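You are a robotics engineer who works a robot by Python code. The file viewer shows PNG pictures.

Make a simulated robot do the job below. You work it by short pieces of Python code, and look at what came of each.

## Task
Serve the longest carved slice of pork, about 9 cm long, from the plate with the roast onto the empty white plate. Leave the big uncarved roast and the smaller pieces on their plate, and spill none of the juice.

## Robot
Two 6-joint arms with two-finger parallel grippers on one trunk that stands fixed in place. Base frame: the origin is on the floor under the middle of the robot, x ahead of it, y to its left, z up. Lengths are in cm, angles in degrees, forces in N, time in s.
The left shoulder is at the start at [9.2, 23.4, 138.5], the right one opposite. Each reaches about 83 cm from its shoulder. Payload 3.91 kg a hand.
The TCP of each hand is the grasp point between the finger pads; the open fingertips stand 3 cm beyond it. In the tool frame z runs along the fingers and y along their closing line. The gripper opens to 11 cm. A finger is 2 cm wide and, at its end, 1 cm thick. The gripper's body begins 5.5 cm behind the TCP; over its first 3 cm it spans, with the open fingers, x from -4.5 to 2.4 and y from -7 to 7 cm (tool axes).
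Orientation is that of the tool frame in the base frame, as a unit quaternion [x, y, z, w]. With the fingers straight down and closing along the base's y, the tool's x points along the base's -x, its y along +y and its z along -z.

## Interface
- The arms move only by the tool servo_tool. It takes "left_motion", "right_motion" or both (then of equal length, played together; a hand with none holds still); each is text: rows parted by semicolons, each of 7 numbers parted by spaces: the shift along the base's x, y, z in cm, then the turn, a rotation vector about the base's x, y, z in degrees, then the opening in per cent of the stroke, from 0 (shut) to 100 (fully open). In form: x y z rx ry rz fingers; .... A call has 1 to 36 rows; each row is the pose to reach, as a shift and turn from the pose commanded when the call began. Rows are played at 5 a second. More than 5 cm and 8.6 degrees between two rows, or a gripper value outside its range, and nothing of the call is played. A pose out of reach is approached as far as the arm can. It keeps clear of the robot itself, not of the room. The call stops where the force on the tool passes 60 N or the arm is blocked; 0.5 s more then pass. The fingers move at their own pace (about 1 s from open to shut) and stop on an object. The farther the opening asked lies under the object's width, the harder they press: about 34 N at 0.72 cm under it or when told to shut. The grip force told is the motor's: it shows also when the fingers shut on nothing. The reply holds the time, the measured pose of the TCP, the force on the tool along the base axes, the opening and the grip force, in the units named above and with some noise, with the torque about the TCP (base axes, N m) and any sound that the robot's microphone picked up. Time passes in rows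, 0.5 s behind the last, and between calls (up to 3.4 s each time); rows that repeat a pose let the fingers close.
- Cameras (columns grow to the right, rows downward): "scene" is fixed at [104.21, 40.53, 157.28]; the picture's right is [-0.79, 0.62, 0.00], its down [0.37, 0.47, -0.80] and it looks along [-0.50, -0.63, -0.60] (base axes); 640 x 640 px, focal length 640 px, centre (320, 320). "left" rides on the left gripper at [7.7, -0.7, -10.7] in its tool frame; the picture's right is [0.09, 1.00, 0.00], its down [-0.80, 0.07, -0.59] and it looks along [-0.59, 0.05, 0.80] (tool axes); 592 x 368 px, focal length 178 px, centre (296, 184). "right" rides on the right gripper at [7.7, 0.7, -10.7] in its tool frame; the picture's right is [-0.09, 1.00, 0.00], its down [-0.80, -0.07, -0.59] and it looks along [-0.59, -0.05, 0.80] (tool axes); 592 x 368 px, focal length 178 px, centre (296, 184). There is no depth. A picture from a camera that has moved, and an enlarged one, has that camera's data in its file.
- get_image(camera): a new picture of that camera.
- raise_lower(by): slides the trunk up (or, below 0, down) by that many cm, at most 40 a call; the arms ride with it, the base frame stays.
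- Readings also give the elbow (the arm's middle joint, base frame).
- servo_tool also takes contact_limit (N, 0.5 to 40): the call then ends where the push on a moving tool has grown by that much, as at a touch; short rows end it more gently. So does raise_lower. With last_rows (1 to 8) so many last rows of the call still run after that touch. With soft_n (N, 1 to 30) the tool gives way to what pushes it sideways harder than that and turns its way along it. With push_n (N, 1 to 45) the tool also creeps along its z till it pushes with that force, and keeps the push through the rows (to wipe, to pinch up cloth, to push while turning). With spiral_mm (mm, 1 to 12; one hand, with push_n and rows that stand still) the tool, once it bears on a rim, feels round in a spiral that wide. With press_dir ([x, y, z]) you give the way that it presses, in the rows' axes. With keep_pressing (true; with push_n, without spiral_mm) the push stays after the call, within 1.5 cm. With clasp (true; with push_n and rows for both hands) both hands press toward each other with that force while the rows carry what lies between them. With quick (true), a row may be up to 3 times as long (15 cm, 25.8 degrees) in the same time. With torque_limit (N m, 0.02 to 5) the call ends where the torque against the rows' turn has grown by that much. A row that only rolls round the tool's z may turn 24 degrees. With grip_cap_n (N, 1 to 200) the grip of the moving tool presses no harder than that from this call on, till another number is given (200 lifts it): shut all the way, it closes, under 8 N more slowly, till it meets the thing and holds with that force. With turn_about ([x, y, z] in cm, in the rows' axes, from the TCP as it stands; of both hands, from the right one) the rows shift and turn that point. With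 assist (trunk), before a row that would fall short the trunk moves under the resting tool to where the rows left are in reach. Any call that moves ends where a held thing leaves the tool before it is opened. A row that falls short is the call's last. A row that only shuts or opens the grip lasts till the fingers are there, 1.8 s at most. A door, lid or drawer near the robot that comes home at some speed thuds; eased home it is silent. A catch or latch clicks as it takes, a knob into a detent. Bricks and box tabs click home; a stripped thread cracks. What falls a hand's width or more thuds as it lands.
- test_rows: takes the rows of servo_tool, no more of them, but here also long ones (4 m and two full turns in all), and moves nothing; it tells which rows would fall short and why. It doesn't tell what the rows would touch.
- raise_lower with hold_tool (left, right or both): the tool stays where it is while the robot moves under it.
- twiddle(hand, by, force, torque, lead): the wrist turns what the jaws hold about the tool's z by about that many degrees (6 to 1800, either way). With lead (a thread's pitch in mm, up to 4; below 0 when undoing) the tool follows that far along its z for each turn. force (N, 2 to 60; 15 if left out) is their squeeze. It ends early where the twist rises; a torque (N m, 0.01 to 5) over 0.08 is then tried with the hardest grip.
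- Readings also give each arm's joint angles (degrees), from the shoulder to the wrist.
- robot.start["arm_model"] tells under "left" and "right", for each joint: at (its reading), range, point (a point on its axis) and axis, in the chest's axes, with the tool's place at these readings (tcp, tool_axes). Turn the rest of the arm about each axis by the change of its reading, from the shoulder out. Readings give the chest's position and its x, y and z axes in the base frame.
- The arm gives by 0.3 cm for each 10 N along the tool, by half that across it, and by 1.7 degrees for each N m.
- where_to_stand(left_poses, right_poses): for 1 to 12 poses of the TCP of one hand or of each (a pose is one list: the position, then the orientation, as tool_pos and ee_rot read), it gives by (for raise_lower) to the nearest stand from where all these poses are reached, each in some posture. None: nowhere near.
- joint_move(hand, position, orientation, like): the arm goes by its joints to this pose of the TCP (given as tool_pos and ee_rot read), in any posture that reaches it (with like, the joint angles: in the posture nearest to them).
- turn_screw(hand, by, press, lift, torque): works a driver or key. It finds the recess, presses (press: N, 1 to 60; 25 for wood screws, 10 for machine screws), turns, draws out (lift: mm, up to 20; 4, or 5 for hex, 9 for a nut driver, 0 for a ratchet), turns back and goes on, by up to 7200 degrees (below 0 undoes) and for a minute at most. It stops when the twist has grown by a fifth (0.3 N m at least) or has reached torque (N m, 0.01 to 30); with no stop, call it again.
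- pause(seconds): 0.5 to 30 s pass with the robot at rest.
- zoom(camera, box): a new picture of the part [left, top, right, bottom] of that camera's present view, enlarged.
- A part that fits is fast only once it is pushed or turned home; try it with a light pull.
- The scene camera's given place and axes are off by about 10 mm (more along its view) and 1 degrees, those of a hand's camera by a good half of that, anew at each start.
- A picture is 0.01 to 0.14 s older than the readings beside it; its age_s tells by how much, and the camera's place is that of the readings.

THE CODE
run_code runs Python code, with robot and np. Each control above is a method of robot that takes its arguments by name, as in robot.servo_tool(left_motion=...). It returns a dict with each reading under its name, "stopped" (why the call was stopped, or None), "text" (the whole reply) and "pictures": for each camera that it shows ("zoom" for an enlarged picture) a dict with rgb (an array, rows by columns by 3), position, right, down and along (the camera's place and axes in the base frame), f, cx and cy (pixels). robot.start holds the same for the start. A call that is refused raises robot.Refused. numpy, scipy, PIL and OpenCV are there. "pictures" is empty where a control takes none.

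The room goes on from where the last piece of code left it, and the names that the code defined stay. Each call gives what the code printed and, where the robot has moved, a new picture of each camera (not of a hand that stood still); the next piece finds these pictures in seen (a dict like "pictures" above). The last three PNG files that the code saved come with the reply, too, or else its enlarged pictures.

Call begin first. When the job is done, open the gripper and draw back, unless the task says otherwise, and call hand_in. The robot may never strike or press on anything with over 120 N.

Request:
begin()

```text
The code runs in /workdir/runs/start0.
time: 0.0
left_tool_pos: [64.03, 23.37, 94.2]
left_ee_rot: [0.0, 1.0, 0.001, -0.001]
left_wrist_force: [0.0, 1.2, -0.4]
left_torque: [-0.02, 0.02, 0.0]
left_grip_width: 11.01
left_grasp_force: 0.1
left_joint angles: [43.8, 8.1, 0.0, 48.9, 9.8, -91.6, 4.7]
left_elbow: [34.65, 25.58, 114.05]
right_tool_pos: [37.17, -45.43, 114.6]
right_ee_rot: [0.0, 1.0, 0.001, -0.001]
right_wrist_force: [-0.5, 0.1, 0.3]
right_torque: [0.02, -0.02, 0.02]
right_grip_width: 10.99
right_grasp_force: 0.2
right_joint angles: [2.0, 77.1, 0.0, 119.1, 79.5, -97.8, 29.1]
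right_elbow: [10.7, -57.54, 130.15]
trunk travel left (down, up): [-87.5, 6.5]
chest position: [0.45, -0.17, 137.9]
chest axes: [[1.0, 0.0, -0.0038], [0.0, 1.0, 0.0015], [0.0038, -0.0015, 1.0]]
at 0 s; pictures: scene, right, left
```

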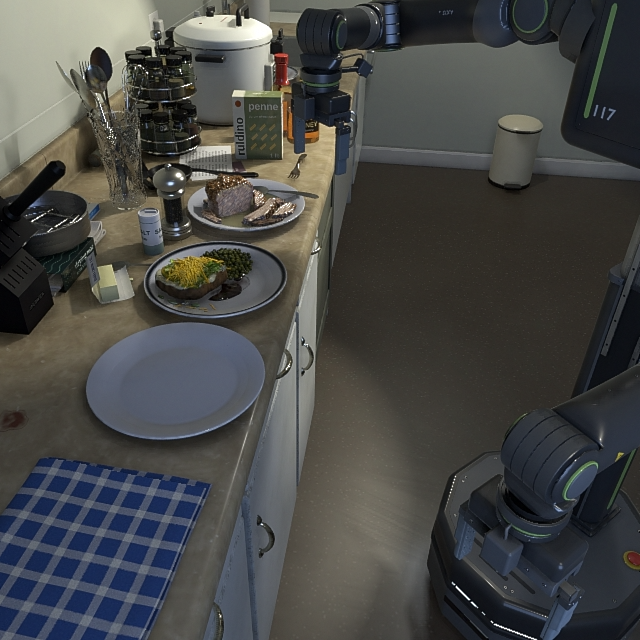

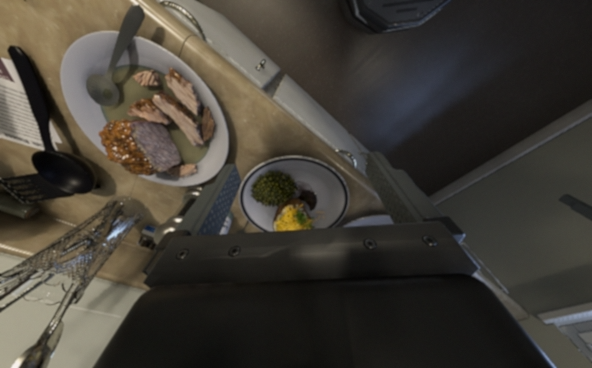

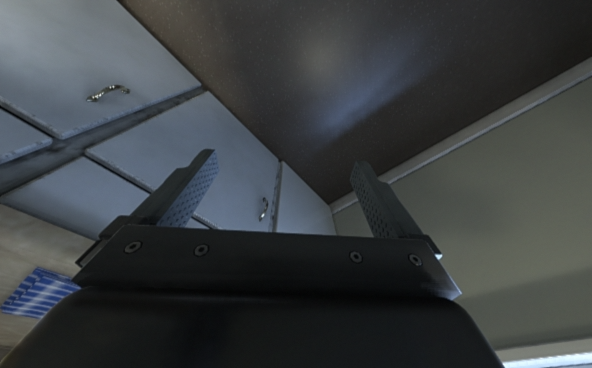

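```python
print(robot.start.keys())
for k,v in robot.start['pictures'].items():
    print(k,{a:b for a,b in v.items() if a!='rgb'})
from PIL import Image
z=robot.zoom(camera='scene',box=[180,145,320,245])
Image.fromarray(z['pictures']['zoom']['rgb']).save('z1.png')
print({a:b for a,b in z['pictures']['zoom'].items() if a!='rgb'})
z=robot.zoom(camera='right',box=[50,0,250,200])
Image.fromarray(z['pictures']['zoom']['rgb']).save('z2.png')
print({a:b for a,b in z['pictures']['zoom'].items() if a!='rgb'})
print(robot.start['arm_model'])
```

```text
dict_keys(['stopped', 'text', 'time', 'left_tool_pos', 'left_ee_rot', 'left_wrist_force', 'left_torque', 'left_grip_width', 'left_grasp_force', 'left_joint angles', 'left_elbow', 'right_tool_pos', 'right_ee_rot', 'right_wrist_force', 'right_torque', 'right_grip_width', 'right_grasp_force', 'right_joint angles', 'right_elbow', 'trunk travel left (down, up)', 'chest position', 'chest axes', 'pictures', 'arm_model'])
scene {'position': array([104.21,  40.53, 157.28]), 'right': array([-0.787,  0.617,  0.   ]), 'down': array([ 0.3681,  0.4695, -0.8025]), 'along': array([-0.4952, -0.6316, -0.5966]), 'f': 639.8, 'cx': 320.0, 'cy': 320.0, 'age_s': 0.1}
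right {'position': array([ 29.5 , -44.86, 125.38]), 'right': array([0.0869, 0.9962, 0.002 ]), 'down': array([ 0.8013, -0.071 ,  0.5941]), 'along': array([ 0.592 , -0.05  , -0.8044]), 'f': 178.3, 'cx': 296.0, 'cy': 184.0, 'age_s': 0.03}
left {'position': array([ 56.45,  22.6 , 105.02]), 'right': array([-0.0879,  0.9961,  0.0016]), 'down': array([0.8017, 0.0698, 0.5937]), 'along': array([ 0.5913,  0.0534, -0.8047]), 'f': 178.3, 'cx': 296.0, 'cy': 184.0, 'age_s': 0.031}
{'position': array([104.21,  40.53, 157.28]), 'right': array([-0.787,  0.617,  0.   ]), 'down': array([ 0.3681,  0.4695, -0.8025]), 'along': array([-0.4952, -0.6316, -0.5966]), 'f': 2924.9, 'cx': 640.0, 'cy': 891.4, 'age_s': 0.1}
{'position': array([ 29.5 , -44.86, 125.38]), 'right': array([0.0869, 0.9962, 0.002 ]), 'down': array([ 0.8013, -0.071 ,  0.5941]), 'along': array([ 0.592 , -0.05  , -0.8044]), 'f': 328.1, 'cx': 544.6, 'cy': 338.6, 'age_s': 0.03}
{'left': {'at': [43.8, 8.1, 0.0, 48.94, 9.81, -91.64, 4.68], 'range': [[-66.0, 170.0], [-23.0, 147.0], [0.0, 0.0], [2.0, 144.0], [-164.0, 164.0], [-115.0, 115.0], [-172.0, 172.0]], 'point': [[7.47, 16.71, 0.02], [8.67, 23.59, 0.48], [15.92, 24.34, -7.07], [34.28, 25.75, -23.35], [43.62, 25.33, -24.99], [63.27, 23.72, -24.3], [63.3, 23.71, -29.8]], 'axis': [[0.0009, -0.9693, -0.2459], [0.7192, -0.1702, 0.6737], [0.0, 0.0, 0.0], [-0.0744, -0.9828, -0.1689], [-0.996, 0.0815, -0.0354], [-0.0816, -0.9967, 0.0014], [-0.0066, 0.002, 1.0]], 'slides': [False, False, False, False, False, False, False], 'tcp': [63.39, 23.68, -43.29], 'tool_axes': [[-1.0, -0.0001, -0.0066], [0.0, 1.0, -0.002], [0.0066, -0.002, -1.0]]}, 'right': {'at': [1.98, 77.07, 0.0, 119.09, 79.53, -97.8, 29.08], 'range': [[-66.0, 170.0], [-23.0, 147.0], [0.0, 0.0], [2.0, 144.0], [-164.0, 164.0], [-115.0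, 115.0], [-172.0, 172.0]], 'point': [[7.47, -16.29, 0.07], [7.53, -23.29, 0.08], [7.7, -33.52, -2.24], [10.11, -57.39, -7.61], [19.14, -54.62, -6.65], [36.2, -45.12, -3.88], [36.23, -45.13, -9.38]], 'axis': [[-0.001, -0.9685, 0.2489], [-0.9993, -0.0086, -0.0373], [0.0, 0.0, 0.0], [-0.0345, -0.2223, 0.9744], [0.8651, 0.4816, 0.1405], [0.4858, -0.874, 0.0043], [0.0063, -0.0015, -1.0]], 'slides': [False, False, False, False, False, False, False], 'tcp': [36.32, -45.15, -22.88], 'tool_axes': [[-1.0, 0.0002, -0.0063], [0.0002, 1.0, -0.0015], [0.0063, -0.0015, -1.0]]}}
at 0 s; pictures: z1.png, z2.png
```

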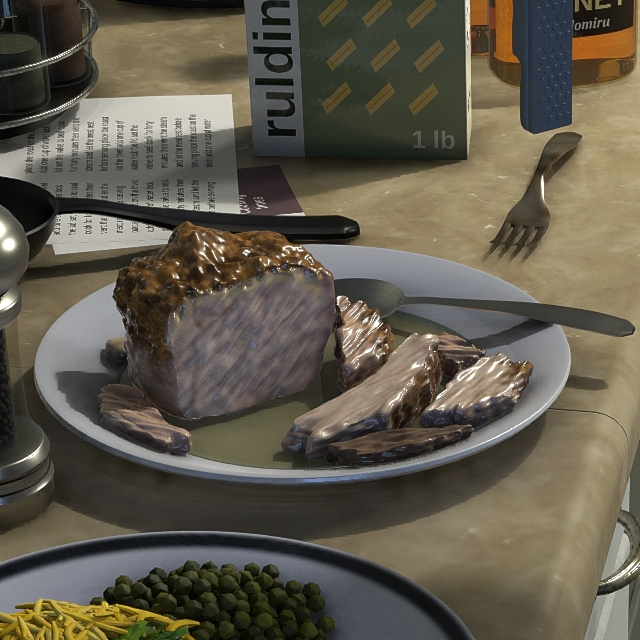

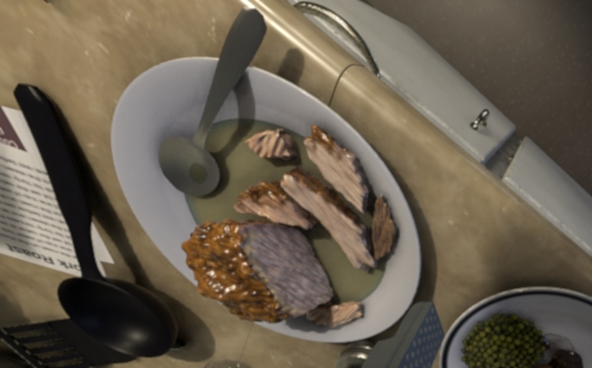

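```python
from scipy.spatial.transform import Rotation as R
def ray(p,u,v):
    d=np.array(p['along'])+np.array(p['right'])*(u-p['cx'])/p['f']+np.array(p['down'])*(v-p['cy'])/p['f']
    return np.array(p['position']),d/np.linalg.norm(d)
def onz(p,u,v,z):
    o,d=ray(p,u,v); return o+d*(z-o[2])/d[2]
def tri(*obs):
    A=np.zeros((3,3));b=np.zeros(3);rs=[]
    for p,u,v in obs:
        o,d=ray(p,u,v);M=np.eye(3)-np.outer(d,d);A+=M;b+=M@o;rs.append((o,M))
    x=np.linalg.solve(A,b)
    return x.round(2),[round(float(np.linalg.norm(M@(x-o))),2) for o,M in rs]
def proj(p,x):
    d=np.array(x)-p['position']; a=d@p['along']
    return np.array([p['cx']+p['f']*(d@p['right'])/a,p['cy']+p['f']*(d@p['down'])/a])
S0=robot.start['pictures']['scene'];R0=robot.start['pictures']['right']
ZS=robot.zoom(camera='scene',box=[180,145,320,245])['pictures']['zoom']
ZR=robot.zoom(camera='right',box=[50,0,250,200])['pictures']['zoom']
print(ZS['rgb'].shape,ZR['rgb'].shape)
print('slice far',tri((ZS,428,338),(ZR,292,176)))
print('slice near',tri((ZS,300,440),(ZR,367,266)))
print('spoon end',tri((ZS,634,328),(ZR,254,10)))
print('crack',tri((ZS,626,436),(ZR,348,67)))
print('ladle end',tri((ZS,356,228),(ZR,24,85)))
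print('paper corner',tri((ZS,304,215),(ZR,20,110)))
for z in (90,91,92,93):
    print(z,onz(S0,175,380,z),onz(S0,246,205,z),onz(S0,215,280,z))
```

```text
(640, 640, 3) (368, 592, 3)
slice far (array([ 33.08, -66.54,  94.98]), [0.07, 0.07])
slice near (array([ 42.  , -64.36,  93.42]), [0.06, 0.06])
spoon end (array([ 22.78, -64.24,  93.45]), [0.28, 0.28])
crack (array([ 25.98, -60.73,  89.96]), [0.24, 0.24])
ladle end (array([ 25.05, -85.71,  92.09]), [0.38, 0.38])
paper corner (array([ 26.62, -88.  ,  92.22]), [0.07, 0.07])
90 [ 75.93847077 -32.31233711  90.        ] [ 34.25539983 -76.57492636  90.        ] [ 56.30675011 -53.31870108  90.        ]
91 [ 76.35867781 -31.22966266  91.        ] [ 35.2951531  -74.83436562  91.        ] [ 57.01874847 -51.92380362  91.        ]
92 [ 76.77888484 -30.14698821  92.        ] [ 36.33490638 -73.09380488  92.        ] [ 57.73074684 -50.52890616  92.        ]
93 [ 77.19909187 -29.06431376  93.        ] [ 37.37465965 -71.35324415  93.        ] [ 58.4427452 -49.1340087  93.       ]
at 0 s; pictures: 004_zoom.png, 005_zoom.png
```

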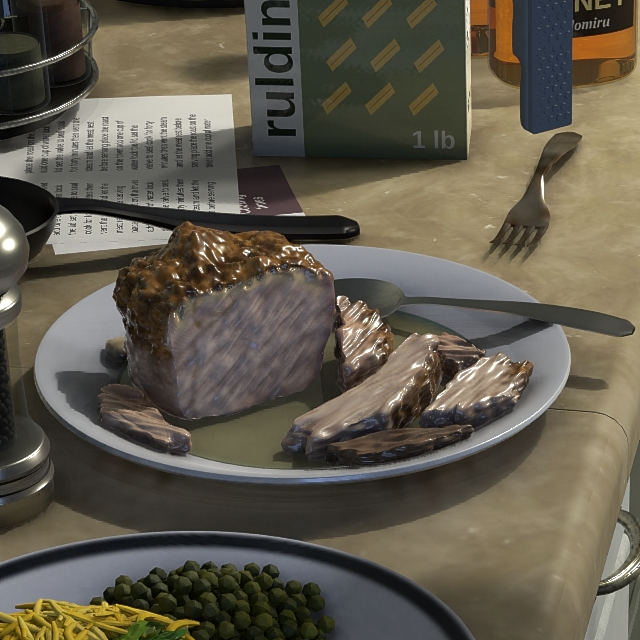

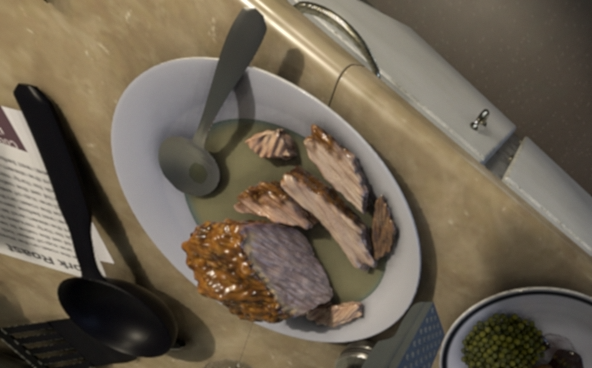

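```python
for n,(u,v) in dict(mill=(177,234),salt=(153,250),vase=(128,203),penne_l=(235,159),penne_r=(282,159),honey=(303,139),plateL=(87,385),plateR=(265,365),plateT=(190,322),plateB=(160,440),fork=(295,175),ladle=(165,175),edge1=(326,205),edge2=(240,480)).items():
    print(n,onz(S0,u,v,91).round(1))
print('mill top',tri((S0,171,165),(R0,176,217)))
print(robot.test_rows(right_motion='0 -20 0 0 0 14 100;0 -20 -21 0 0 14 100;0 -20 0 0 0 14 100;39 14 -5 0 0 14 100;39 14 -21 0 0 14 100')['text'])
z=robot.zoom(camera='scene',box=[60,30,320,290])
Image.fromarray(z['pictures']['zoom']['rgb']).save('z1.png')
```

```text
mill [ 54.2 -72.4  91. ]
salt [ 61.2 -69.4  91. ]
vase [ 56.1 -92.5  91. ]
penne_l [ 23.  -99.2  91. ]
penne_r [ 13.3 -91.5  91. ]
honey [  0.5 -99.5  91. ]
plateL [ 87.5 -38.5  91. ]
plateR [ 63.4 -25.6  91. ]
plateT [ 67.2 -43.1  91. ]
plateB [ 83.9 -21.4  91. ]
fork [ 16.7 -81.3  91. ]
ladle [  42.2 -101.3   91. ]
edge1 [ 20.9 -63.5  91. ]
edge2 [78.9 -8.6 91. ]
mill top (array([ 52.82, -70.43, 104.42]), [2.56, 2.56])
right hand would fall short: row 4, 5 (row 4: joint 3 at its end (1 is at the shoulder); short by 5.6 cm and 0.0 degrees; no clear posture reaches the last pose from here; with assist the robot looks for a place from which the rows are in reach)
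at 0 s; pictures: scene, z1.png
```

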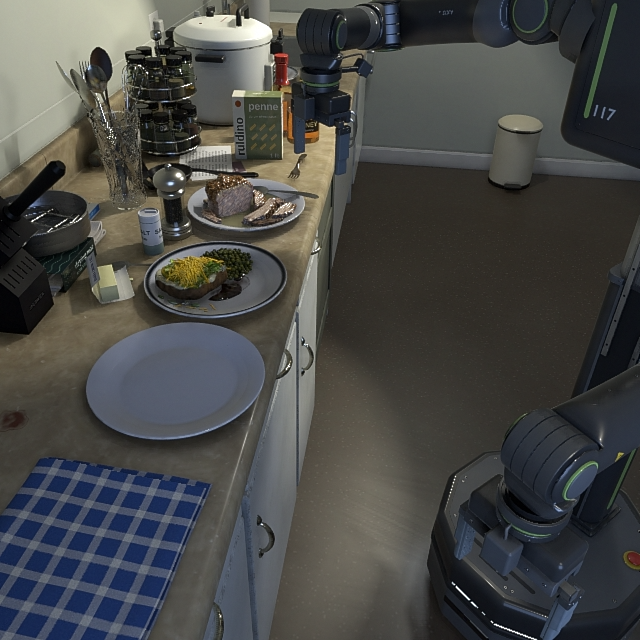

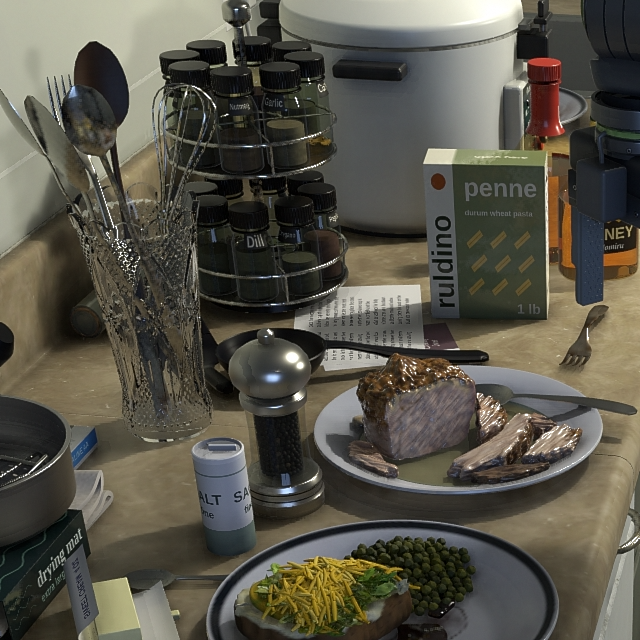

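```python
Rd=R.from_quat([0,1,0,0])
def ori(yaw,pitch=0,az=0):
    # fingers lean by pitch toward azimuth az
    ax=np.array([np.sin(np.radians(az)),-np.cos(np.radians(az)),0])
    return R.from_rotvec(ax*np.radians(pitch))*R.from_euler('z',yaw,degrees=True)*Rd
def pose(p,r): return list(map(float,p))+list(map(float,r.as_quat()))
for P in ([76,-31,93],[73,-31,93],[70,-31,93]):
  for pit in (0,10,20):
    try:
        r=robot.where_to_stand(right_poses=[pose([38,-65,93],ori(14,pit,14)),pose(P,ori(14,pit,14)),pose([P[0],P[1],103],ori(14,pit,14))])
        print(P,pit,r['text'])
    except Exception as e: print(P,pit,e)
```

```text
[76, -31, 93] 0 by: None
[76, -31, 93] 10 by: None
[76, -31, 93] 20 by: None
[73, -31, 93] 0 by: None
[73, -31, 93] 10 by: None
[73, -31, 93] 20 by: -20.0
[70, -31, 93] 0 by: None
[70, -31, 93] 10 by: -20.0
[70, -31, 93] 20 by: -20.0
at 0 s; pictures: scene
```

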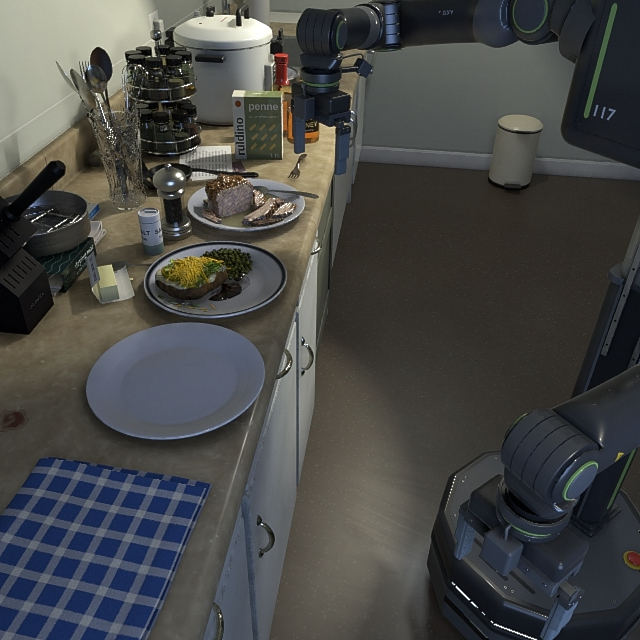

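```python
cur={'right':(np.array([37.17,-45.43,114.6]),Rd),'left':(np.array([64.03,23.37,94.2]),Rd)}
last=robot.start
def rows_to(hand,p,r,g,step=3.0,astep=6.0,n=None,g0=None):
    p0,r0=cur[hand]
    dp=np.array(p,float)-p0; rv=(r*r0.inv()).as_rotvec(degrees=True)
    if n is None: n=int(max(1,np.ceil(np.linalg.norm(dp)/step),np.ceil(np.linalg.norm(rv)/astep)))
    rows=[]
    for i in range(1,n+1):
        s=i/n
        gg=g if g0 is None else g0+(g-g0)*s
        rows.append(' '.join('%.3f'%x for x in list(dp*s)+list(rv*s)+[gg]))
    return rows
def show(o,hand='right'):
    print('t',o['time'],'stop',o['stopped'],'pos',o[hand+'_tool_pos'],'rot',o[hand+'_ee_rot'],'F',o[hand+'_wrist_force'],'T',o[hand+'_torque'],'w',o[hand+'_grip_width'],'gf',o[hand+'_grasp_force'],'q',o[hand+'_joint angles'],'elbow',o[hand+'_elbow'],'chest',o.get('chest position'))
def go(p,r,g,hand='right',step=3.0,astep=6.0,n=None,hold=0,g0=None,**kw):
    global last
    rows=rows_to(hand,p,r,g,step,astep,n,g0); rows+= [rows[-1]]*hold
    o=robot.servo_tool(**{hand+'_motion':';'.join(rows)},**kw)
    last=o
    pm=np.array(o[hand+'_tool_pos']);rm=R.from_quat(o[hand+'_ee_rot'])
    if o['stopped'] or np.linalg.norm(pm-np.array(p))>0.6:
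        print(o['text']); cur[hand]=(pm,rm)
    else: cur[hand]=(np.array(p,float),r)
    show(o,hand)
    return o
def zoom(cam,box,name):
    z=robot.zoom(camera=cam,box=box)['pictures']['zoom']
    Image.fromarray(z['rgb']).save(name); return z
o=go([42,-63,110],ori(14),100)
print(o['text'])
A0=robot.get_image(camera='right')['pictures']['right']
print(proj(A0,[37.5,-65.5,94]))
```

```text
t 2.6 stop None pos [41.8, -62.88, 110.11] rot [-0.124, 0.992, 0.001, -0.002] F [0.4, -0.3, 0.0] T [0.0, 0.06, -0.01] w 10.99 gf 0.0 q [8.6, 71.9, 0.0, 79.0, 70.8, -94.8, -22.5] elbow [13.44, -56.53, 127.74] chest [0.46, -0.22, 137.9]
time: 2.6
left_tool_pos: [64.02, 23.4, 94.23]
left_ee_rot: [0.0, 1.0, 0.001, -0.001]
left_wrist_force: [-0.6, -0.4, 0.2]
left_torque: [-0.02, -0.02, 0.0]
left_grip_width: 11.01
left_grasp_force: 0.1
left_joint angles: [43.8, 8.2, 0.0, 49.0, 9.8, -91.7, 4.6]
left_elbow: [34.65, 25.58, 114.05]
right_tool_pos: [41.8, -62.88, 110.11]
right_ee_rot: [-0.124, 0.992, 0.001, -0.002]
right_wrist_force: [0.4, -0.3, 0.0]
right_torque: [0.0, 0.06, -0.01]
right_grip_width: 10.99
right_grasp_force: 0.0
right_joint angles: [8.6, 71.9, 0.0, 79.0, 70.8, -94.8, -22.5]
right_elbow: [13.44, -56.53, 127.74]
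right joints allow a turn about the tool's z of: [190.0, -150.0]
trunk travel left (down, up): [-87.5, 6.5]
chest position: [0.46, -0.22, 137.9]
chest axes: [[1.0, 0.0, -0.0039], [0.0, 1.0, 0.0019], [0.0039, -0.0019, 1.0]]
[282.05769227  81.76793916]
at 3 s; pictures: scene, right
```

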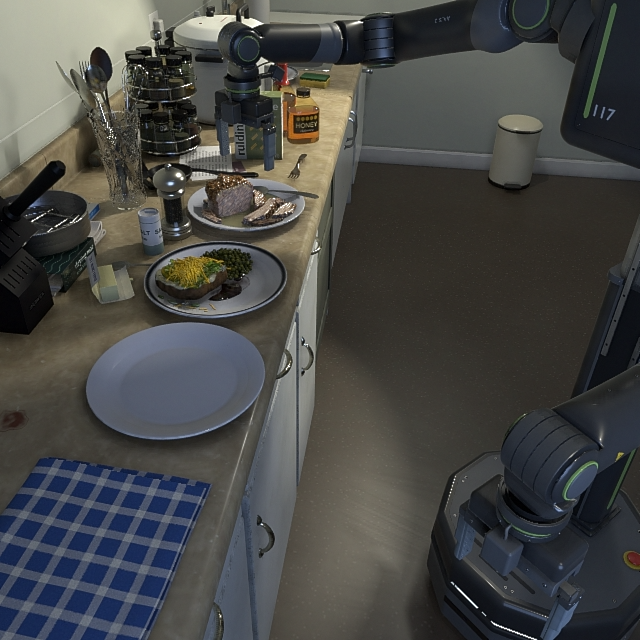

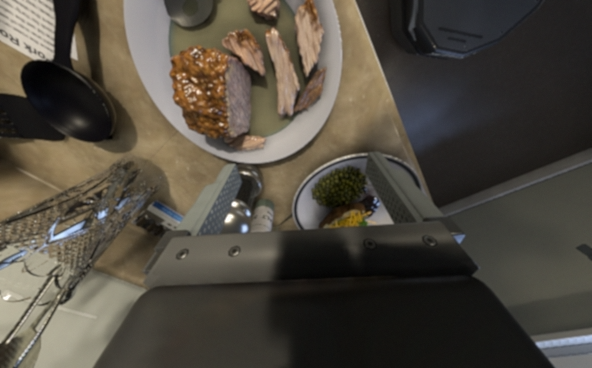

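```python
A=zoom('right',[180,0,380,124],'a.png')
o=go([38,-64,104],ori(14),100)
B=zoom('right',[180,30,400,167],'b.png')
print({a:b for a,b in A.items() if a!='rgb'})
print({a:b for a,b in B.items() if a!='rgb'})
```

```text
t 3.8 stop None pos [37.75, -63.95, 104.29] rot [-0.124, 0.992, 0.001, -0.002] F [0.9, 0.9, 0.2] T [0.0, -0.01, 0.0] w 10.99 gf 0.2 q [-1.7, 71.2, 0.0, 79.6, 71.7, -85.1, -24.4] elbow [9.33, -56.75, 126.81] chest [0.55, -0.37, 138.01]
{'position': array([ 34.16, -64.19, 120.94]), 'right': array([-1.569e-01,  9.876e-01,  8.000e-04]), 'down': array([0.7952, 0.1259, 0.5931]), 'along': array([ 0.5856,  0.0938, -0.8051]), 'f': 527.9, 'cx': 343.4, 'cy': 544.6, 'age_s': 0.038}
{'position': array([ 30.27, -65.21, 114.86]), 'right': array([-0.1587,  0.9873,  0.0034]), 'down': array([0.7965, 0.126 , 0.5914]), 'along': array([ 0.5835,  0.0967, -0.8064]), 'f': 479.0, 'cx': 312.1, 'cy': 413.7, 'age_s': 0.034}
at 4 s; pictures: scene, right, a.png, b.png
```

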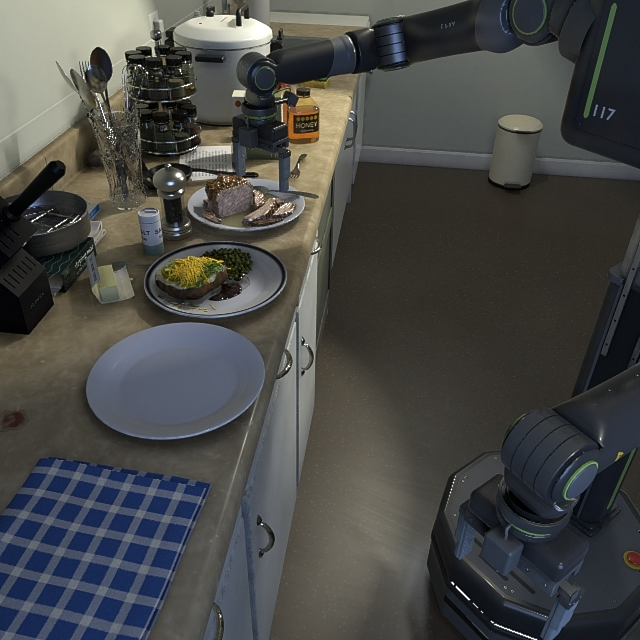

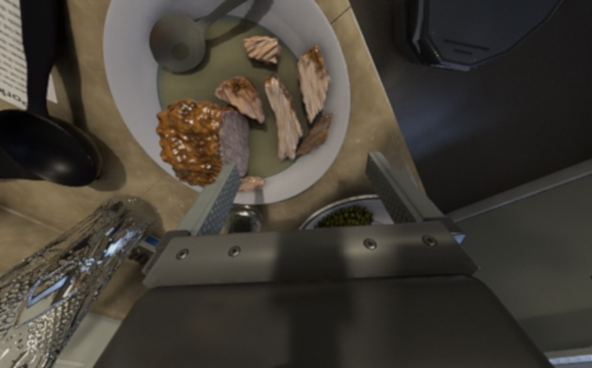

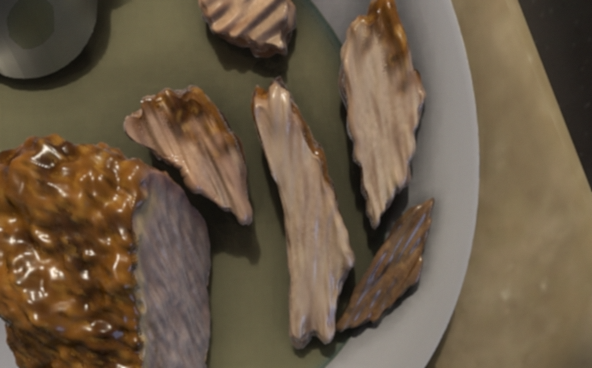

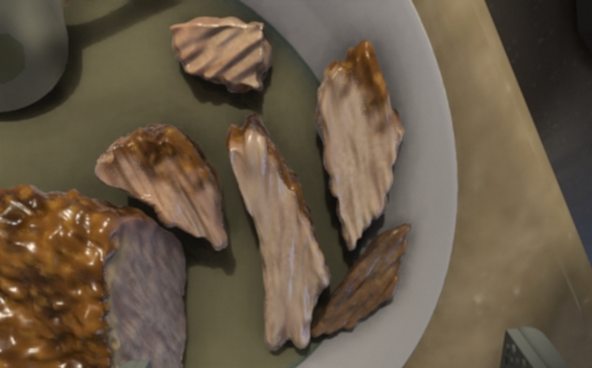

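```python
print('top tip',tri((A,277,80),(B,254,116)))
print('top left',tri((A,258,92),(B,234,130)))
print('bot L',tri((A,299,347),(B,274,349)))
print('bot R',tri((A,328,342),(B,302,347)))
print('right bump',tri((A,353,262),(B,328,281)))
print('2nd tip',tri((A,374,226),(B,351,248)))
print('dark tip',tri((A,433,199),(B,409,225)))
print('dark tip2',tri((A,338,328),(B,313,334)))
print('left piece tip',tri((A,248,223),(B,222,249)))
print('left piece tip2',tri((A,124,122),(B,96,167)))
o=go([44,-63,105],ori(14,-10,14),100)
C0=robot.get_image(camera='right')['pictures']['right']
c=proj(C0,[37.5,-65.5,94]);print(c)
C=zoom('right',[int(c[0]-100),int(max(0,c[1]-62)),int(c[0]+100),int(max(0,c[1]-62))+124],'a.png')
o=go([40,-58,105],ori(14,-10,14),100)
D0=robot.get_image(camera='right')['pictures']['right']
c=proj(D0,[37.5,-65.5,94]);print(c)
D=zoom('right',[int(c[0]-100),int(max(0,c[1]-62)),int(c[0]+100),int(max(0,c[1]-62))+124],'b.png')
```

```text
top tip (array([ 32.22, -67.06,  93.68]), [0.03, 0.03])
top left (array([ 32.72, -67.7 ,  94.26]), [0.02, 0.02])
bot L (array([ 42.39, -65.18,  92.87]), [0.0, 0.0])
bot R (array([ 41.78, -63.77,  93.36]), [0.03, 0.03])
right bump (array([ 37.93, -63.16,  94.07]), [0.03, 0.03])
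2nd tip (array([ 36.41, -62.44,  93.83]), [0.0, 0.0])
dark tip (array([ 35.05, -60.18,  93.88]), [0.05, 0.05])
dark tip2 (array([ 41.07, -63.35,  93.17]), [0.0, 0.0])
left piece tip (array([ 37.09, -67.85,  94.56]), [0.01, 0.01])
left piece tip2 (array([ 34.45, -72.32,  95.85]), [0.05, 0.05])
t 5.4 stop None pos [44.02, -62.96, 105.21] rot [-0.122, 0.989, -0.01, -0.087] F [-0.5, 0.0, -0.6] T [0.01, -0.02, -0.02] w 10.99 gf 0.0 q [20.2, 58.5, 0.0, 66.3, 49.8, -105.1, -30.2] elbow [19.18, -52.81, 121.84] chest [0.61, -0.25, 137.87]
[282.76497808  84.92277917]
t 7.1 stop None pos [39.84, -57.86, 105.08] rot [-0.122, 0.989, -0.01, -0.087] F [-0.4, -0.1, 0.2] T [-0.02, -0.01, 0.0] w 10.99 gf 0.1 q [8.5, 61.8, 0.0, 85.6, 58.6, -105.6, -16.4] elbow [13.59, -54.02, 121.85] chest [0.67, -0.08, 137.94]
[238.16268285 116.4354017 ]
at 7 s; pictures: scene, right, a.png, b.png
```

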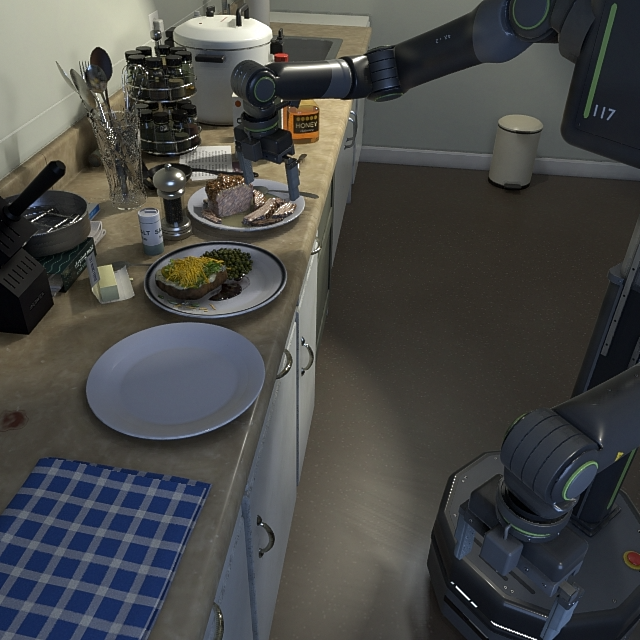

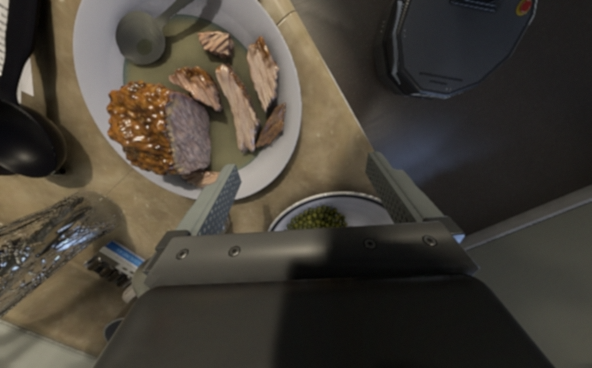

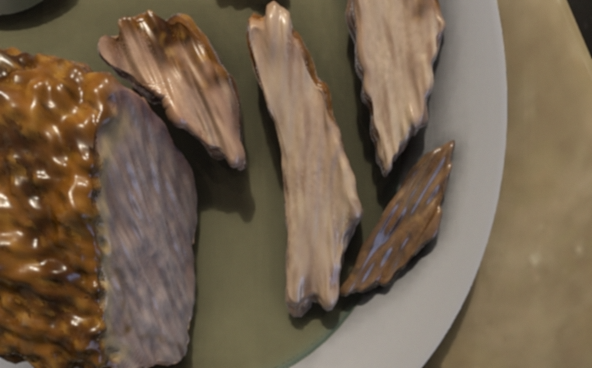

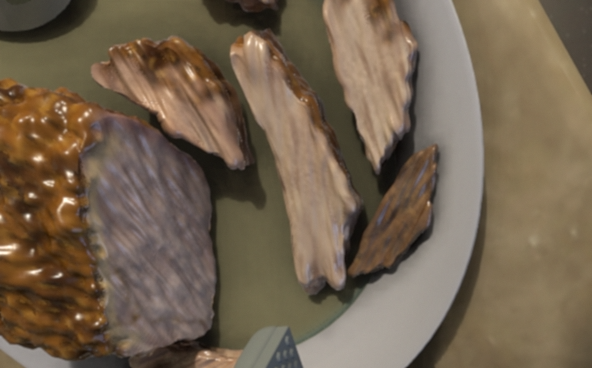

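```python
import cv2
from scipy import ndimage as ndi
def warp(p,X,Y,Z):
    P=np.stack([X,Y,Z*np.ones_like(X)],-1)-p['position']
    a=P@p['along'];u=p['cx']+p['f']*(P@p['right'])/a;v=p['cy']+p['f']*(P@p['down'])/a
    im=cv2.remap(p['rgb'],(u-0.5).astype('f4'),(v-0.5).astype('f4'),cv2.INTER_LINEAR)
    m=(u>1)&(v>1)&(u<p['rgb'].shape[1]-1)&(v<p['rgb'].shape[0]-1)
    return im,m
res=0.025
xs=np.arange(28,46,res);ys=np.arange(-76,-56,res)
X,Y=np.meshgrid(xs,ys,indexing='ij')
def grid(im,xs,ys,st=1):
    im=im.copy()
    for x in range(int(np.ceil(xs[0])),int(xs[-1])+1,st):
        i=int(round((x-xs[0])/(xs[1]-xs[0]))); cv2.line(im,(0,i),(12,i),(255,255,0),1); cv2.putText(im,str(x),(14,i+4),0,0.4,(255,255,0),1)
        for y in range(int(np.ceil(ys[0])),int(ys[-1])+1,st):
            j=int(round((y-ys[0])/(ys[1]-ys[0]))); cv2.circle(im,(j,i),1,(0,255,255),-1)
    for y in range(int(np.ceil(ys[0])),int(ys[-1])+1,st):
        j=int(round((y-ys[0])/(ys[1]-ys[0]))); cv2.putText(im,str(y),(j-14,12),0,0.35,(255,255,0),1)
    return im
Image.fromarray(grid(warp(C,X,Y,94.0)[0],xs,ys)).save('a.png')
zs=np.arange(90.5,100,0.1);cost=[]
for z in zs:
    ws=[warp(p,X,Y,z) for p in (A,B,C,D)]
    gs=[]
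    for im,m in ws:
        g=im.astype('f4').mean(-1); g=cv2.GaussianBlur(g,(0,0),1.5); g=g-cv2.GaussianBlur(g,(0,0),10); g=g/np.sqrt(cv2.GaussianBlur(g*g,(0,0),10)+2); gs.append(g)
    num=0;den=1e-6
    for i in range(4):
        for j in range(i):
            m=(ws[i][1]&ws[j][1]).astype('f4'); num=num+m*gs[i]*gs[j]; den=den+m
    cost.append(cv2.GaussianBlur((num/den).astype('f4'),(0,0),9))
cost=np.array(cost);H=zs[cost.argmax(0)];conf=cost.max(0)
col=cv2.applyColorMap(np.clip((H-91)/6*255,0,255).astype('u1'),cv2.COLORMAP_TURBO)[...,::-1].copy();col[conf<0.25]=0
Image.fromarray(grid(col,xs,ys)).save('b.png')
np.set_printoptions(linewidth=250,suppress=True)
print('    ',np.arange(-72,-58,1.0))
for x in range(31,45):
    print(x,np.array([H[int((x-28)/res),int((y+76)/res)] if conf[int((x-28)/res),int((y+76)/res)]>0.25 else 0 for y in np.arange(-72,-58,1.0)]).round(1))
```

```text
[-72. -71. -70. -69. -68. -67. -66. -65. -64. -63. -62. -61. -60. -59.]
31 [94.   0.  96.8 94.1 93.9 93.9 92.4 93.8 94.9 93.9 93.9 98.8 93.8 99.9]
32 [97.2 99.7 91.7 92.5 92.3 93.5 93.4 99.9 94.5 94.2 94.1 93.4 96.3 94. ]
33 [97.9  0.  94.2  0.   0.  94.9 95.1  0.  94.2 94.3 94.2 93.6 92.6 94. ]
34 [ 0.  93.6 94.6 94.7 94.4 95.2 94.7 95.6 93.9 94.2 94.2 93.4 92.9  0. ]
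35 [95.7 95.1 94.9 94.5 94.3 94.9  0.  94.5  0.  94.1 94.  92.9 93.6 92.5]
36 [97.7 96.8 95.1 95.3 93.  93.9 94.7 91.4 94.4 93.3 93.5 93.6 99.3 92.5]
37 [97.6 96.6 93.6 94.4 94.2  0.  97.1 94.3 94.1 94.1 93.2 93.3 93.1 92.5]
38 [98.6 96.6 93.1  0.  91.9 92.8 93.9  0.   0.  93.9 93.2 93.2  0.  92.4]
39 [98.4 96.6 91.9 92.1 92.1 92.5 93.7 93.9 93.7 93.1  0.  93.3 93.  91.4]
40 [98.5 97.2 91.8  0.   0.   0.  93.4 93.7 98.3 93.   0.  92.8 92.5  0. ]
41 [98.7 96.7 91.9 97.4  0.   0.  93.2 93.4 93.8 93.  92.6 92.4 91.1  0. ]
42 [97.6 95.8 92.   0.   0.  97.5 92.6  0.  93.1 92.1 95.2 99.9  0.  94.8]
43 [98.3 97.  91.9  0.  99.5 99.9 99.9 92.2 96.  93.1  0.   0.   0.  94.4]
44 [97.9 97.8 92.  92.9 97.6 97.4 95.8  0.  92.5  0.   0.   0.   0.   0. ]
at 7 s; pictures: a.png, b.png
```

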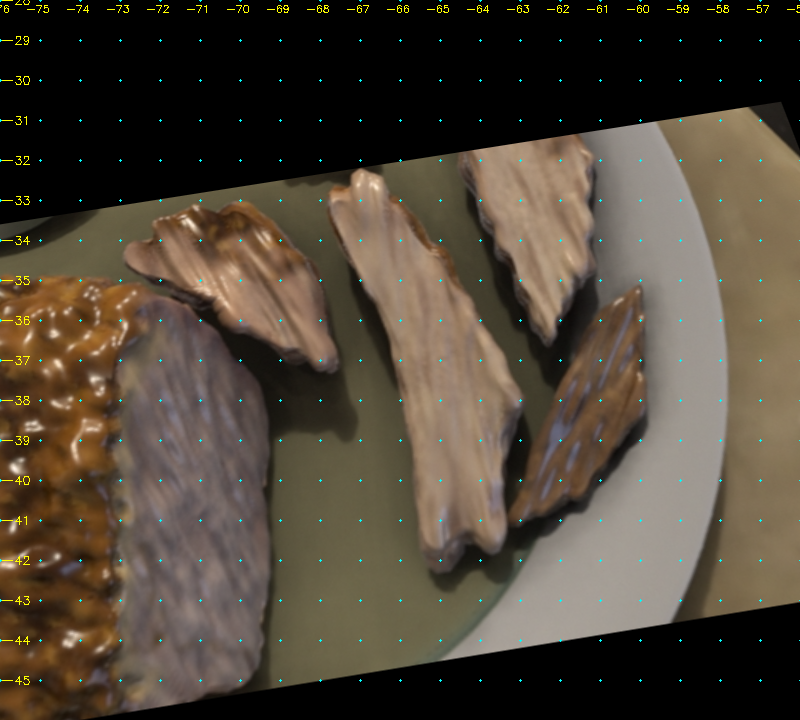

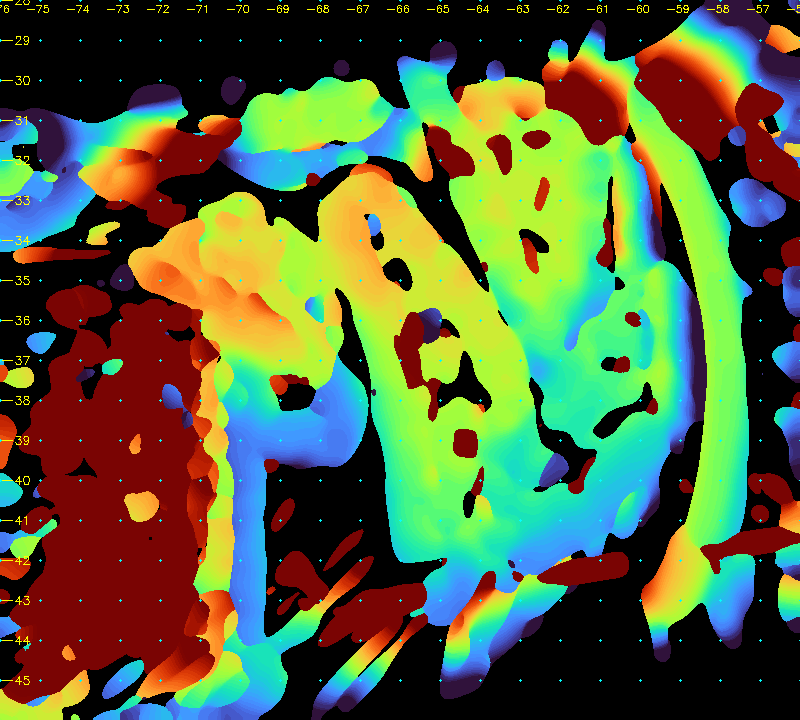

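```python
o=go([42,-54,112],ori(14,15,14),100)
o=robot.raise_lower(by=-20,hold_tool='right')
print(o['text'])
def test(ps):
    p0,r0=cur['right'];rows=[]
    for p,r in ps:
        rows.append(' '.join('%.3f'%x for x in list(np.array(p)-p0)+list((r*r0.inv()).as_rotvec(degrees=True))+[50]))
    return robot.test_rows(right_motion=';'.join(rows))['text']
for pit in (0,10,15,20):
    for x in (70,72,74,76):
        print(pit,x,test([([60,-40,108],ori(0,pit,0)),([x,-31,104],ori(0,pit,0)),([x,-31,94.5],ori(0,pit,0))])[:150])
print(test([([36,-65,104],ori(23,15,23)),([35.5,-65.5,95],ori(23,15,23))]))
```

```text
t 8.6 stop None pos [41.91, -54.1, 112.12] rot [-0.121, 0.984, 0.018, 0.129] F [0.2, 0.3, 0.2] T [-0.02, -0.02, -0.02] w 10.99 gf 0.0 q [-7.8, 83.9, 0.0, 102.5, 83.5, -68.9, -3.7] elbow [8.33, -58.29, 134.23] chest [0.48, -0.23, 137.95]
time: 10.2
left_tool_pos: [64.05, 23.42, 88.09]
left_ee_rot: [0.0, 1.0, 0.001, -0.001]
left_wrist_force: [0.2, 0.7, -0.6]
left_torque: [-0.01, 0.02, 0.02]
left_grip_width: 11.01
left_grasp_force: 0.0
left_joint angles: [43.9, 8.1, 0.0, 48.4, 9.8, -91.3, 4.6]
left_elbow: [34.79, 25.61, 108.52]
right_tool_pos: [42.16, -54.15, 112.16]
right_ee_rot: [-0.121, 0.984, 0.018, 0.129]
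right_wrist_force: [-1.1, 0.1, 0.4]
right_torque: [0.01, 0.02, 0.01]
right_grip_width: 10.99
right_grasp_force: 0.1
right_joint angles: [-13.7, 101.0, 0.0, 103.2, 99.3, -59.5, -4.6]
right_elbow: [9.37, -58.13, 138.37]
right hand out of reach, approached as far as the arm can: row 1
trunk travel left (down, up): [-81.3, 12.7]
chest position: [0.45, -0.31, 131.9]
chest axes: [[1.0, 0.0, -0.0037], [0.0, 1.0, 0.0019], [0.0037, -0.0019, 1.0]]
0 70 right hand would fall short: row 1, 2 (row 1: joint 5 at its end (1 is at the shoulder); short by 9.2 cm and 8.0 degrees; another posture of the arm r
0 72 right hand would fall short: row 1, 2, 3 (row 1: joint 5 at its end (1 is at the shoulder); short by 9.2 cm and 8.0 degrees; the last pose is in reach
0 74 right hand would fall short: row 1, 2, 3 (row 1: joint 5 at its end (1 is at the shoulder); short by 9.2 cm and 8.0 degrees; no clear posture reaches 
0 76 right hand would fall short: row 1, 2, 3 (row 1: joint 5 at its end (1 is at the shoulder); short by 9.2 cm and 8.0 degrees; no clear posture reaches 
10 70 every row is in reach
10 72 every row is in reach
10 74 right hand would fall short: row 3 (row 3: joint 3 at its end (1 is at the shoulder); short by 0.5 cm and 0.0 degrees; the last pose is in reach with 
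10 76 right hand would fall short: row 3 (row 3: joint 3 at its end (1 is at the shoulder); short by 8.2 cm and 0.0 degrees; the last pose is in reach with 
15 70 every row is in reach
15 72 every row is in reach
15 74 every row is in reach
15 76 right hand would fall short: row 3 (row 3: the arm is stretched; short by 2.0 cm and 0.0 degrees; the last pose is in reach with the trunk moved by -5
20 70 every row is in reach
20 72 every row is in reach
20 74 every row is in reach
20 76 every row is in reach
right hand would fall short: row 1 (row 1: the arm can't take that pose from this posture; short by 13.4 cm and 8.0 degrees; another posture of the arm reaches the last pose; with assist the robot looks for a place from which the rows are in reach)
at 10 s; pictures: scene, right, left
```

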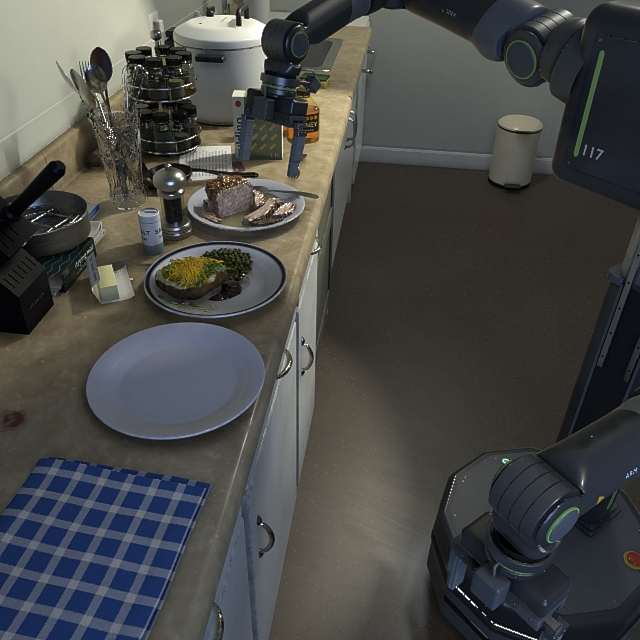

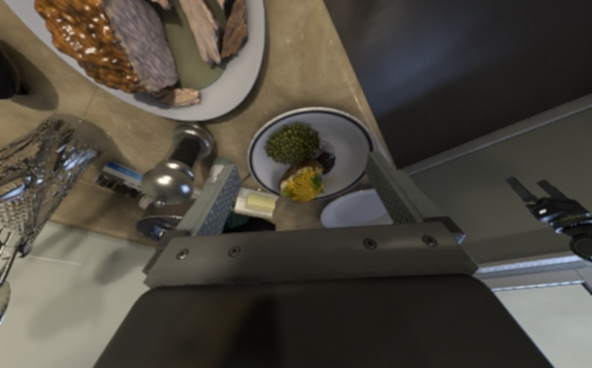

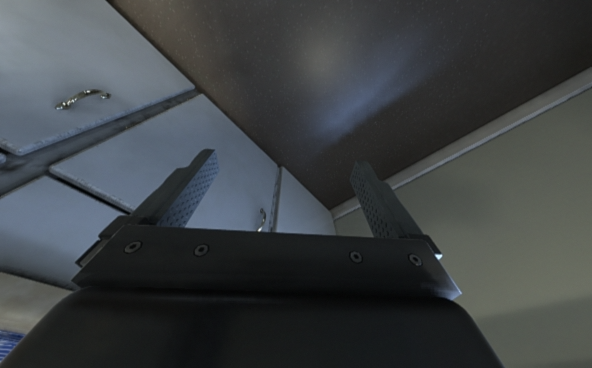

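```python
from scipy.optimize import least_squares
M=robot.start['arm_model']['right']
def fk(q,cz,full=False):
    T=np.eye(4);pts=[]
    for i in range(7):
        ax=np.array(M['axis'][i]);p=np.array(M['point'][i])
        pts.append((T@np.r_[p,1])[:3])
        if np.linalg.norm(ax)<0.5: continue
        Rm=R.from_rotvec(ax/np.linalg.norm(ax)*np.radians(q[i]-M['at'][i])).as_matrix()
        Ti=np.eye(4);Ti[:3,:3]=Rm;Ti[:3,3]=p-Rm@p;T=T@Ti
    Cx=np.array(last['chest axes']).T;c=np.array([0.45,-0.2,cz])
    p=c+Cx@(T@np.r_[M['tcp'],1])[:3];r=R.from_matrix(Cx@T[:3,:3]@np.array(M['tool_axes']).T)
    if full: return p,r,[c+Cx@x for x in pts]
    return p,r
print(fk(o['right_joint angles'],131.9)[0],fk(o['right_joint angles'],131.9)[1].as_quat())
idx=[0,1,3,4,5,6]
def ik(p,r,cz,q0):
    lo=np.array(M['range'])[idx,0];hi=np.array(M['range'])[idx,1]
    def f(x):
        q=np.zeros(7);q[idx]=x;pp,rr=fk(q,cz);return np.r_[pp-p,(rr*r.inv()).as_rotvec()*30]
    s=least_squares(f,np.clip(np.array(q0)[idx],lo+.1,hi-.1),bounds=(lo,hi));q=np.zeros(7);q[idx]=s.x
    return q.round(1),round(float(np.linalg.norm(s.fun)),2)
q0=[-1.7, 71.2, 0.0, 79.6, 71.7, -85.1, -24.4]
for cz in (140,138,132,126):
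  for pit in (10,15):
    print('cz',cz,'pit',pit)
    for p,y in (([35.5,-65.5,95],23),([35.5,-65.5,104],23),([45,-55,104],15),([55,-45,104],8),([65,-37,104],0),([73,-31,102],0),([73,-31,94.5],0),([75,-31,94.5],0)):
        q,e=ik(np.array(p),ori(y,pit,y),cz,q0); print('   ',p,q,e,fk(q,cz,True)[2][3].round(0))
```

```text
[ 41.70684621 -53.81555855 112.43171987] [-0.12167394  0.9838839   0.01604603  0.13004016]
cz 140 pit 10
    [35.5, -65.5, 95] [ -4.3  60.3   0.   64.5  72.4 -67.2 -49.7] 0.0 [  8. -54. 123.]
    [35.5, -65.5, 104] [-11.2  73.8   0.   76.5  83.8 -68.2 -41.3] 0.0 [  6. -57. 130.]
    [45, -55, 104] [  6.3  58.    0.   85.6  60.7 -84.2 -17.2] 0.0 [ 13. -53. 122.]
    [55, -45, 104] [ 23.9  38.5   0.   80.9  39.1 -96.1  -7.5] 0.0 [ 23. -44. 116.]
    [65, -37, 104] [ 40.7  24.3   0.   61.2  22.7 -93.2  -1.6] 0.0 [ 33. -35. 118.]
    [73, -31, 102] [ 63.9  16.6   0.   14.2  16.6 -69.1  -5.4] 0.0 [ 42. -28. 128.]
    [73, -31, 94.5] [ 61.   14.8   0.    7.1  16.8 -56.9  -6.7] 2.35 [ 41. -27. 126.]
    [75, -31, 94.5] [ 61.5  14.7   0.    7.1  16.6 -56.   -6.4] 3.96 [ 41. -27. 126.]
cz 140 pit 15
    [35.5, -65.5, 95] [ -6.5  61.    0.   64.2  78.7 -62.6 -53.1] 0.0 [  7. -54. 123.]
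    [35.5, -65.5, 104] [-14.4  75.1   0.   76.4  90.2 -62.  -44.6] 0.0 [  5. -57. 131.]
    [45, -55, 104] [  3.   59.8   0.   87.2  64.1 -77.2 -17.1] 0.0 [ 11. -54. 123.]
    [55, -45, 104] [ 21.   39.7   0.   84.   41.1 -90.9  -6.4] 0.0 [ 22. -45. 116.]
    [65, -37, 104] [ 37.6  24.7   0.   66.3  23.4 -89.9  -0.5] 0.0 [ 32. -36. 117.]
    [73, -31, 102] [ 55.3  16.6   0.   32.   16.3 -72.8  -2.7] 0.0 [ 39. -29. 123.]
    [73, -31, 94.5] [ 60.2  14.7   0.    7.1  17.7 -52.3  -7.3] 1.2 [ 41. -27. 126.]
    [75, -31, 94.5] [ 60.8  14.7   0.    7.1  17.5 -51.5  -7. ] 2.82 [ 41. -27. 126.]
cz 138 pit 10
    [35.5, -65.5, 95] [ -5.9  63.    0.   67.7  74.5 -67.9 -47.4] 0.0 [  7. -55. 122.]
    [35.5, -65.5, 104] [-12.9  77.4   0.   78.3  87.2 -67.6 -40.1] 0.0 [  6. -58. 130.]
    [45, -55, 104] [  6.5  60.4   0.   87.5  63.  -85.4 -15.6] 0.0 [ 13. -54. 121.]
    [55, -45, 104] [ 24.8  39.8   0.   82.8  40.6 -98.6  -6.2] 0.0 [ 24. -45. 115.]
    [65, -37, 104] [ 41.5  25.1   0.   63.6  23.4 -96.2  -0.9] 0.0 [ 33. -36. 116.]
    [73, -31, 102] [ 61.   17.1   0.   24.3  16.3 -76.2  -3.7] 0.0 [ 41. -29. 125.]
    [73, -31, 94.5] [ 62.6  15.2   0.    7.1  16.9 -59.2  -6.7] 1.62 [ 41. -27. 125.]
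    [75, -31, 94.5] [ 63.   15.1   0.    7.1  16.7 -58.2  -6.4] 3.24 [ 42. -27. 125.]
cz 138 pit 15
    [35.5, -65.5, 95] [ -8.2  63.9   0.   67.5  80.7 -62.9 -50.7] 0.0 [  6. -55. 123.]
    [35.5, -65.5, 104] [-16.5  78.9   0.   78.3  93.8 -61.  -43.6] 0.0 [  5. -58. 131.]
    [45, -55, 104] [  3.   62.5   0.   89.1  66.4 -78.  -15.3] 0.0 [ 11. -54. 122.]
    [55, -45, 104] [ 21.9  41.2   0.   86.   42.6 -93.3  -4.9] 0.0 [ 22. -46. 115.]
    [65, -37, 104] [ 38.4  25.5   0.   68.5  24.1 -92.8   0.3] 0.0 [ 32. -36. 115.]
    [73, -31, 102] [ 54.8  17.1   0.   36.7  16.4 -77.1  -1.8] 0.0 [ 39. -30. 121.]
    [73, -31, 94.5] [ 61.9  15.2   0.    7.1  17.7 -54.6  -7.3] 0.45 [ 41. -27. 125.]
    [75, -31, 94.5] [ 62.3  15.1   0.    7.1  17.5 -53.7  -7. ] 2.08 [ 41. -27. 125.]
cz 132 pit 10
    [35.5, -65.5, 95] [-10.4  72.1   0.   75.4  82.3 -68.3 -42. ] 0.0 [  6. -57. 121.]
    [35.5, -65.5, 104] [-20.4  90.3   0.   82.3 100.6 -62.8 -39. ] 0.0 [  6. -58. 132.]
    [45, -55, 104] [  7.7  67.9   0.   91.8  70.2 -88.4 -11.3] 0.0 [ 13. -56. 119.]
    [55, -45, 104] [  28.3   44.     0.    87.3   45.4 -105.5   -2.4] 0.0 [ 25. -47. 111.]
    [65, -37, 104] [  44.7   27.5    0.    68.8   25.7 -104.4    1.2] 0.0 [ 35. -37. 112.]
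    [73, -31, 102] [ 60.3  18.6   0.   37.1  16.9 -88.2  -1.5] 0.0 [ 41. -30. 118.]
    [73, -31, 94.5] [ 62.7  16.7   0.   17.8  16.4 -71.4  -4.8] 0.0 [ 41. -28. 119.]
    [75, -31, 94.5] [ 67.8  16.6   0.    7.1  16.8 -64.7  -6.4] 1.4 [ 43. -27. 122.]
cz 132 pit 15
    [35.5, -65.5, 95] [-13.5  73.4   0.   75.4  88.6 -62.4 -45.2] 0.0 [  5. -57. 122.]
    [35.5, -65.5, 104] [-26.7  93.7   0.   82.3 110.5 -53.9 -44.5] 0.0 [  6. -58. 134.]
    [45, -55, 104] [  3.5  70.8   0.   93.5  73.9 -79.9 -11. ] 0.0 [ 11. -56. 121.]
    [55, -45, 104] [ 25.4  45.7   0.   90.5  47.6 -99.9  -0.8] 0.0 [ 23. -48. 111.]
    [65, -37, 104] [  41.8   28.     0.    73.6   26.5 -101.     2.5] 0.0 [ 33. -37. 111.]
    [73, -31, 102] [ 55.8  18.8   0.   46.   17.2 -87.3  -0.1] 0.0 [ 39. -30. 116.]
    [73, -31, 94.5] [ 55.1  16.7   0.   33.3  16.3 -74.   -2.4] 0.0 [ 39. -29. 115.]
    [75, -31, 94.5] [ 67.2  16.6   0.    7.1  17.6 -60.3  -6.9] 0.17 [ 43. -27. 122.]
cz 126 pit 10
    [35.5, -65.5, 95] [-16.   83.3   0.   80.6  93.  -65.9 -39. ] 0.0 [  6. -58. 122.]
    [35.5, -65.5, 104] [-32.9 107.2   0.   80.9 122.9 -55.5 -46.2] 1.12 [ 10. -57. 135.]
    [45, -55, 104] [ 10.2  75.2   0.   94.   77.6 -91.   -8.3] 0.0 [ 13. -57. 118.]
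    [55, -45, 104] [  33.1   47.8    0.    89.8   50.2 -111.9    0.9] 0.0 [ 26. -48. 108.]
    [65, -37, 104] [  49.2   29.8    0.    71.6   28.  -111.6    2.9] 0.0 [ 36. -37. 109.]
    [73, -31, 102] [ 62.9  20.3   0.   43.   17.8 -96.7  -0.3] 0.0 [ 41. -30. 114.]
    [73, -31, 94.5] [ 60.1  18.2   0.   34.9  16.7 -85.7  -1.9] 0.0 [ 41. -29. 112.]
    [75, -31, 94.5] [ 72.8  18.    0.    7.1  16.7 -71.2  -6.4] 0.03 [ 44. -27. 120.]
cz 126 pit 15
    [35.5, -65.5, 95] [-20.5  85.4   0.   80.6 100.5 -58.5 -43. ] 0.0 [  5. -58. 123.]
    [35.5, -65.5, 104] [-35.3 107.2   0.   79.1 130.3 -51.9 -52.7] 1.85 [ 10. -57. 135.]
    [45, -55, 104] [  4.9  79.3   0.   95.8  82.  -81.   -8.1] 0.0 [ 11. -58. 120.]
    [55, -45, 104] [  30.2   49.9    0.    93.1   52.6 -106.1    2.7] 0.0 [ 25. -49. 108.]
    [65, -37, 104] [  46.4   30.5    0.    76.5   29.1 -108.3    4.4] 0.0 [ 35. -38. 108.]
    [73, -31, 102] [ 58.9  20.5   0.   51.   18.3 -95.4   1.1] 0.0 [ 40. -31. 112.]
    [73, -31, 94.5] [ 55.3  18.3   0.   44.2  17.  -85.   -0.4] 0.0 [ 39. -30. 110.]
    [75, -31, 94.5] [ 61.4  18.1   0.   31.3  16.8 -78.5  -2.5] 0.0 [ 41. -29. 113.]
at 10 s; pictures: none, as the robot has not moved
```

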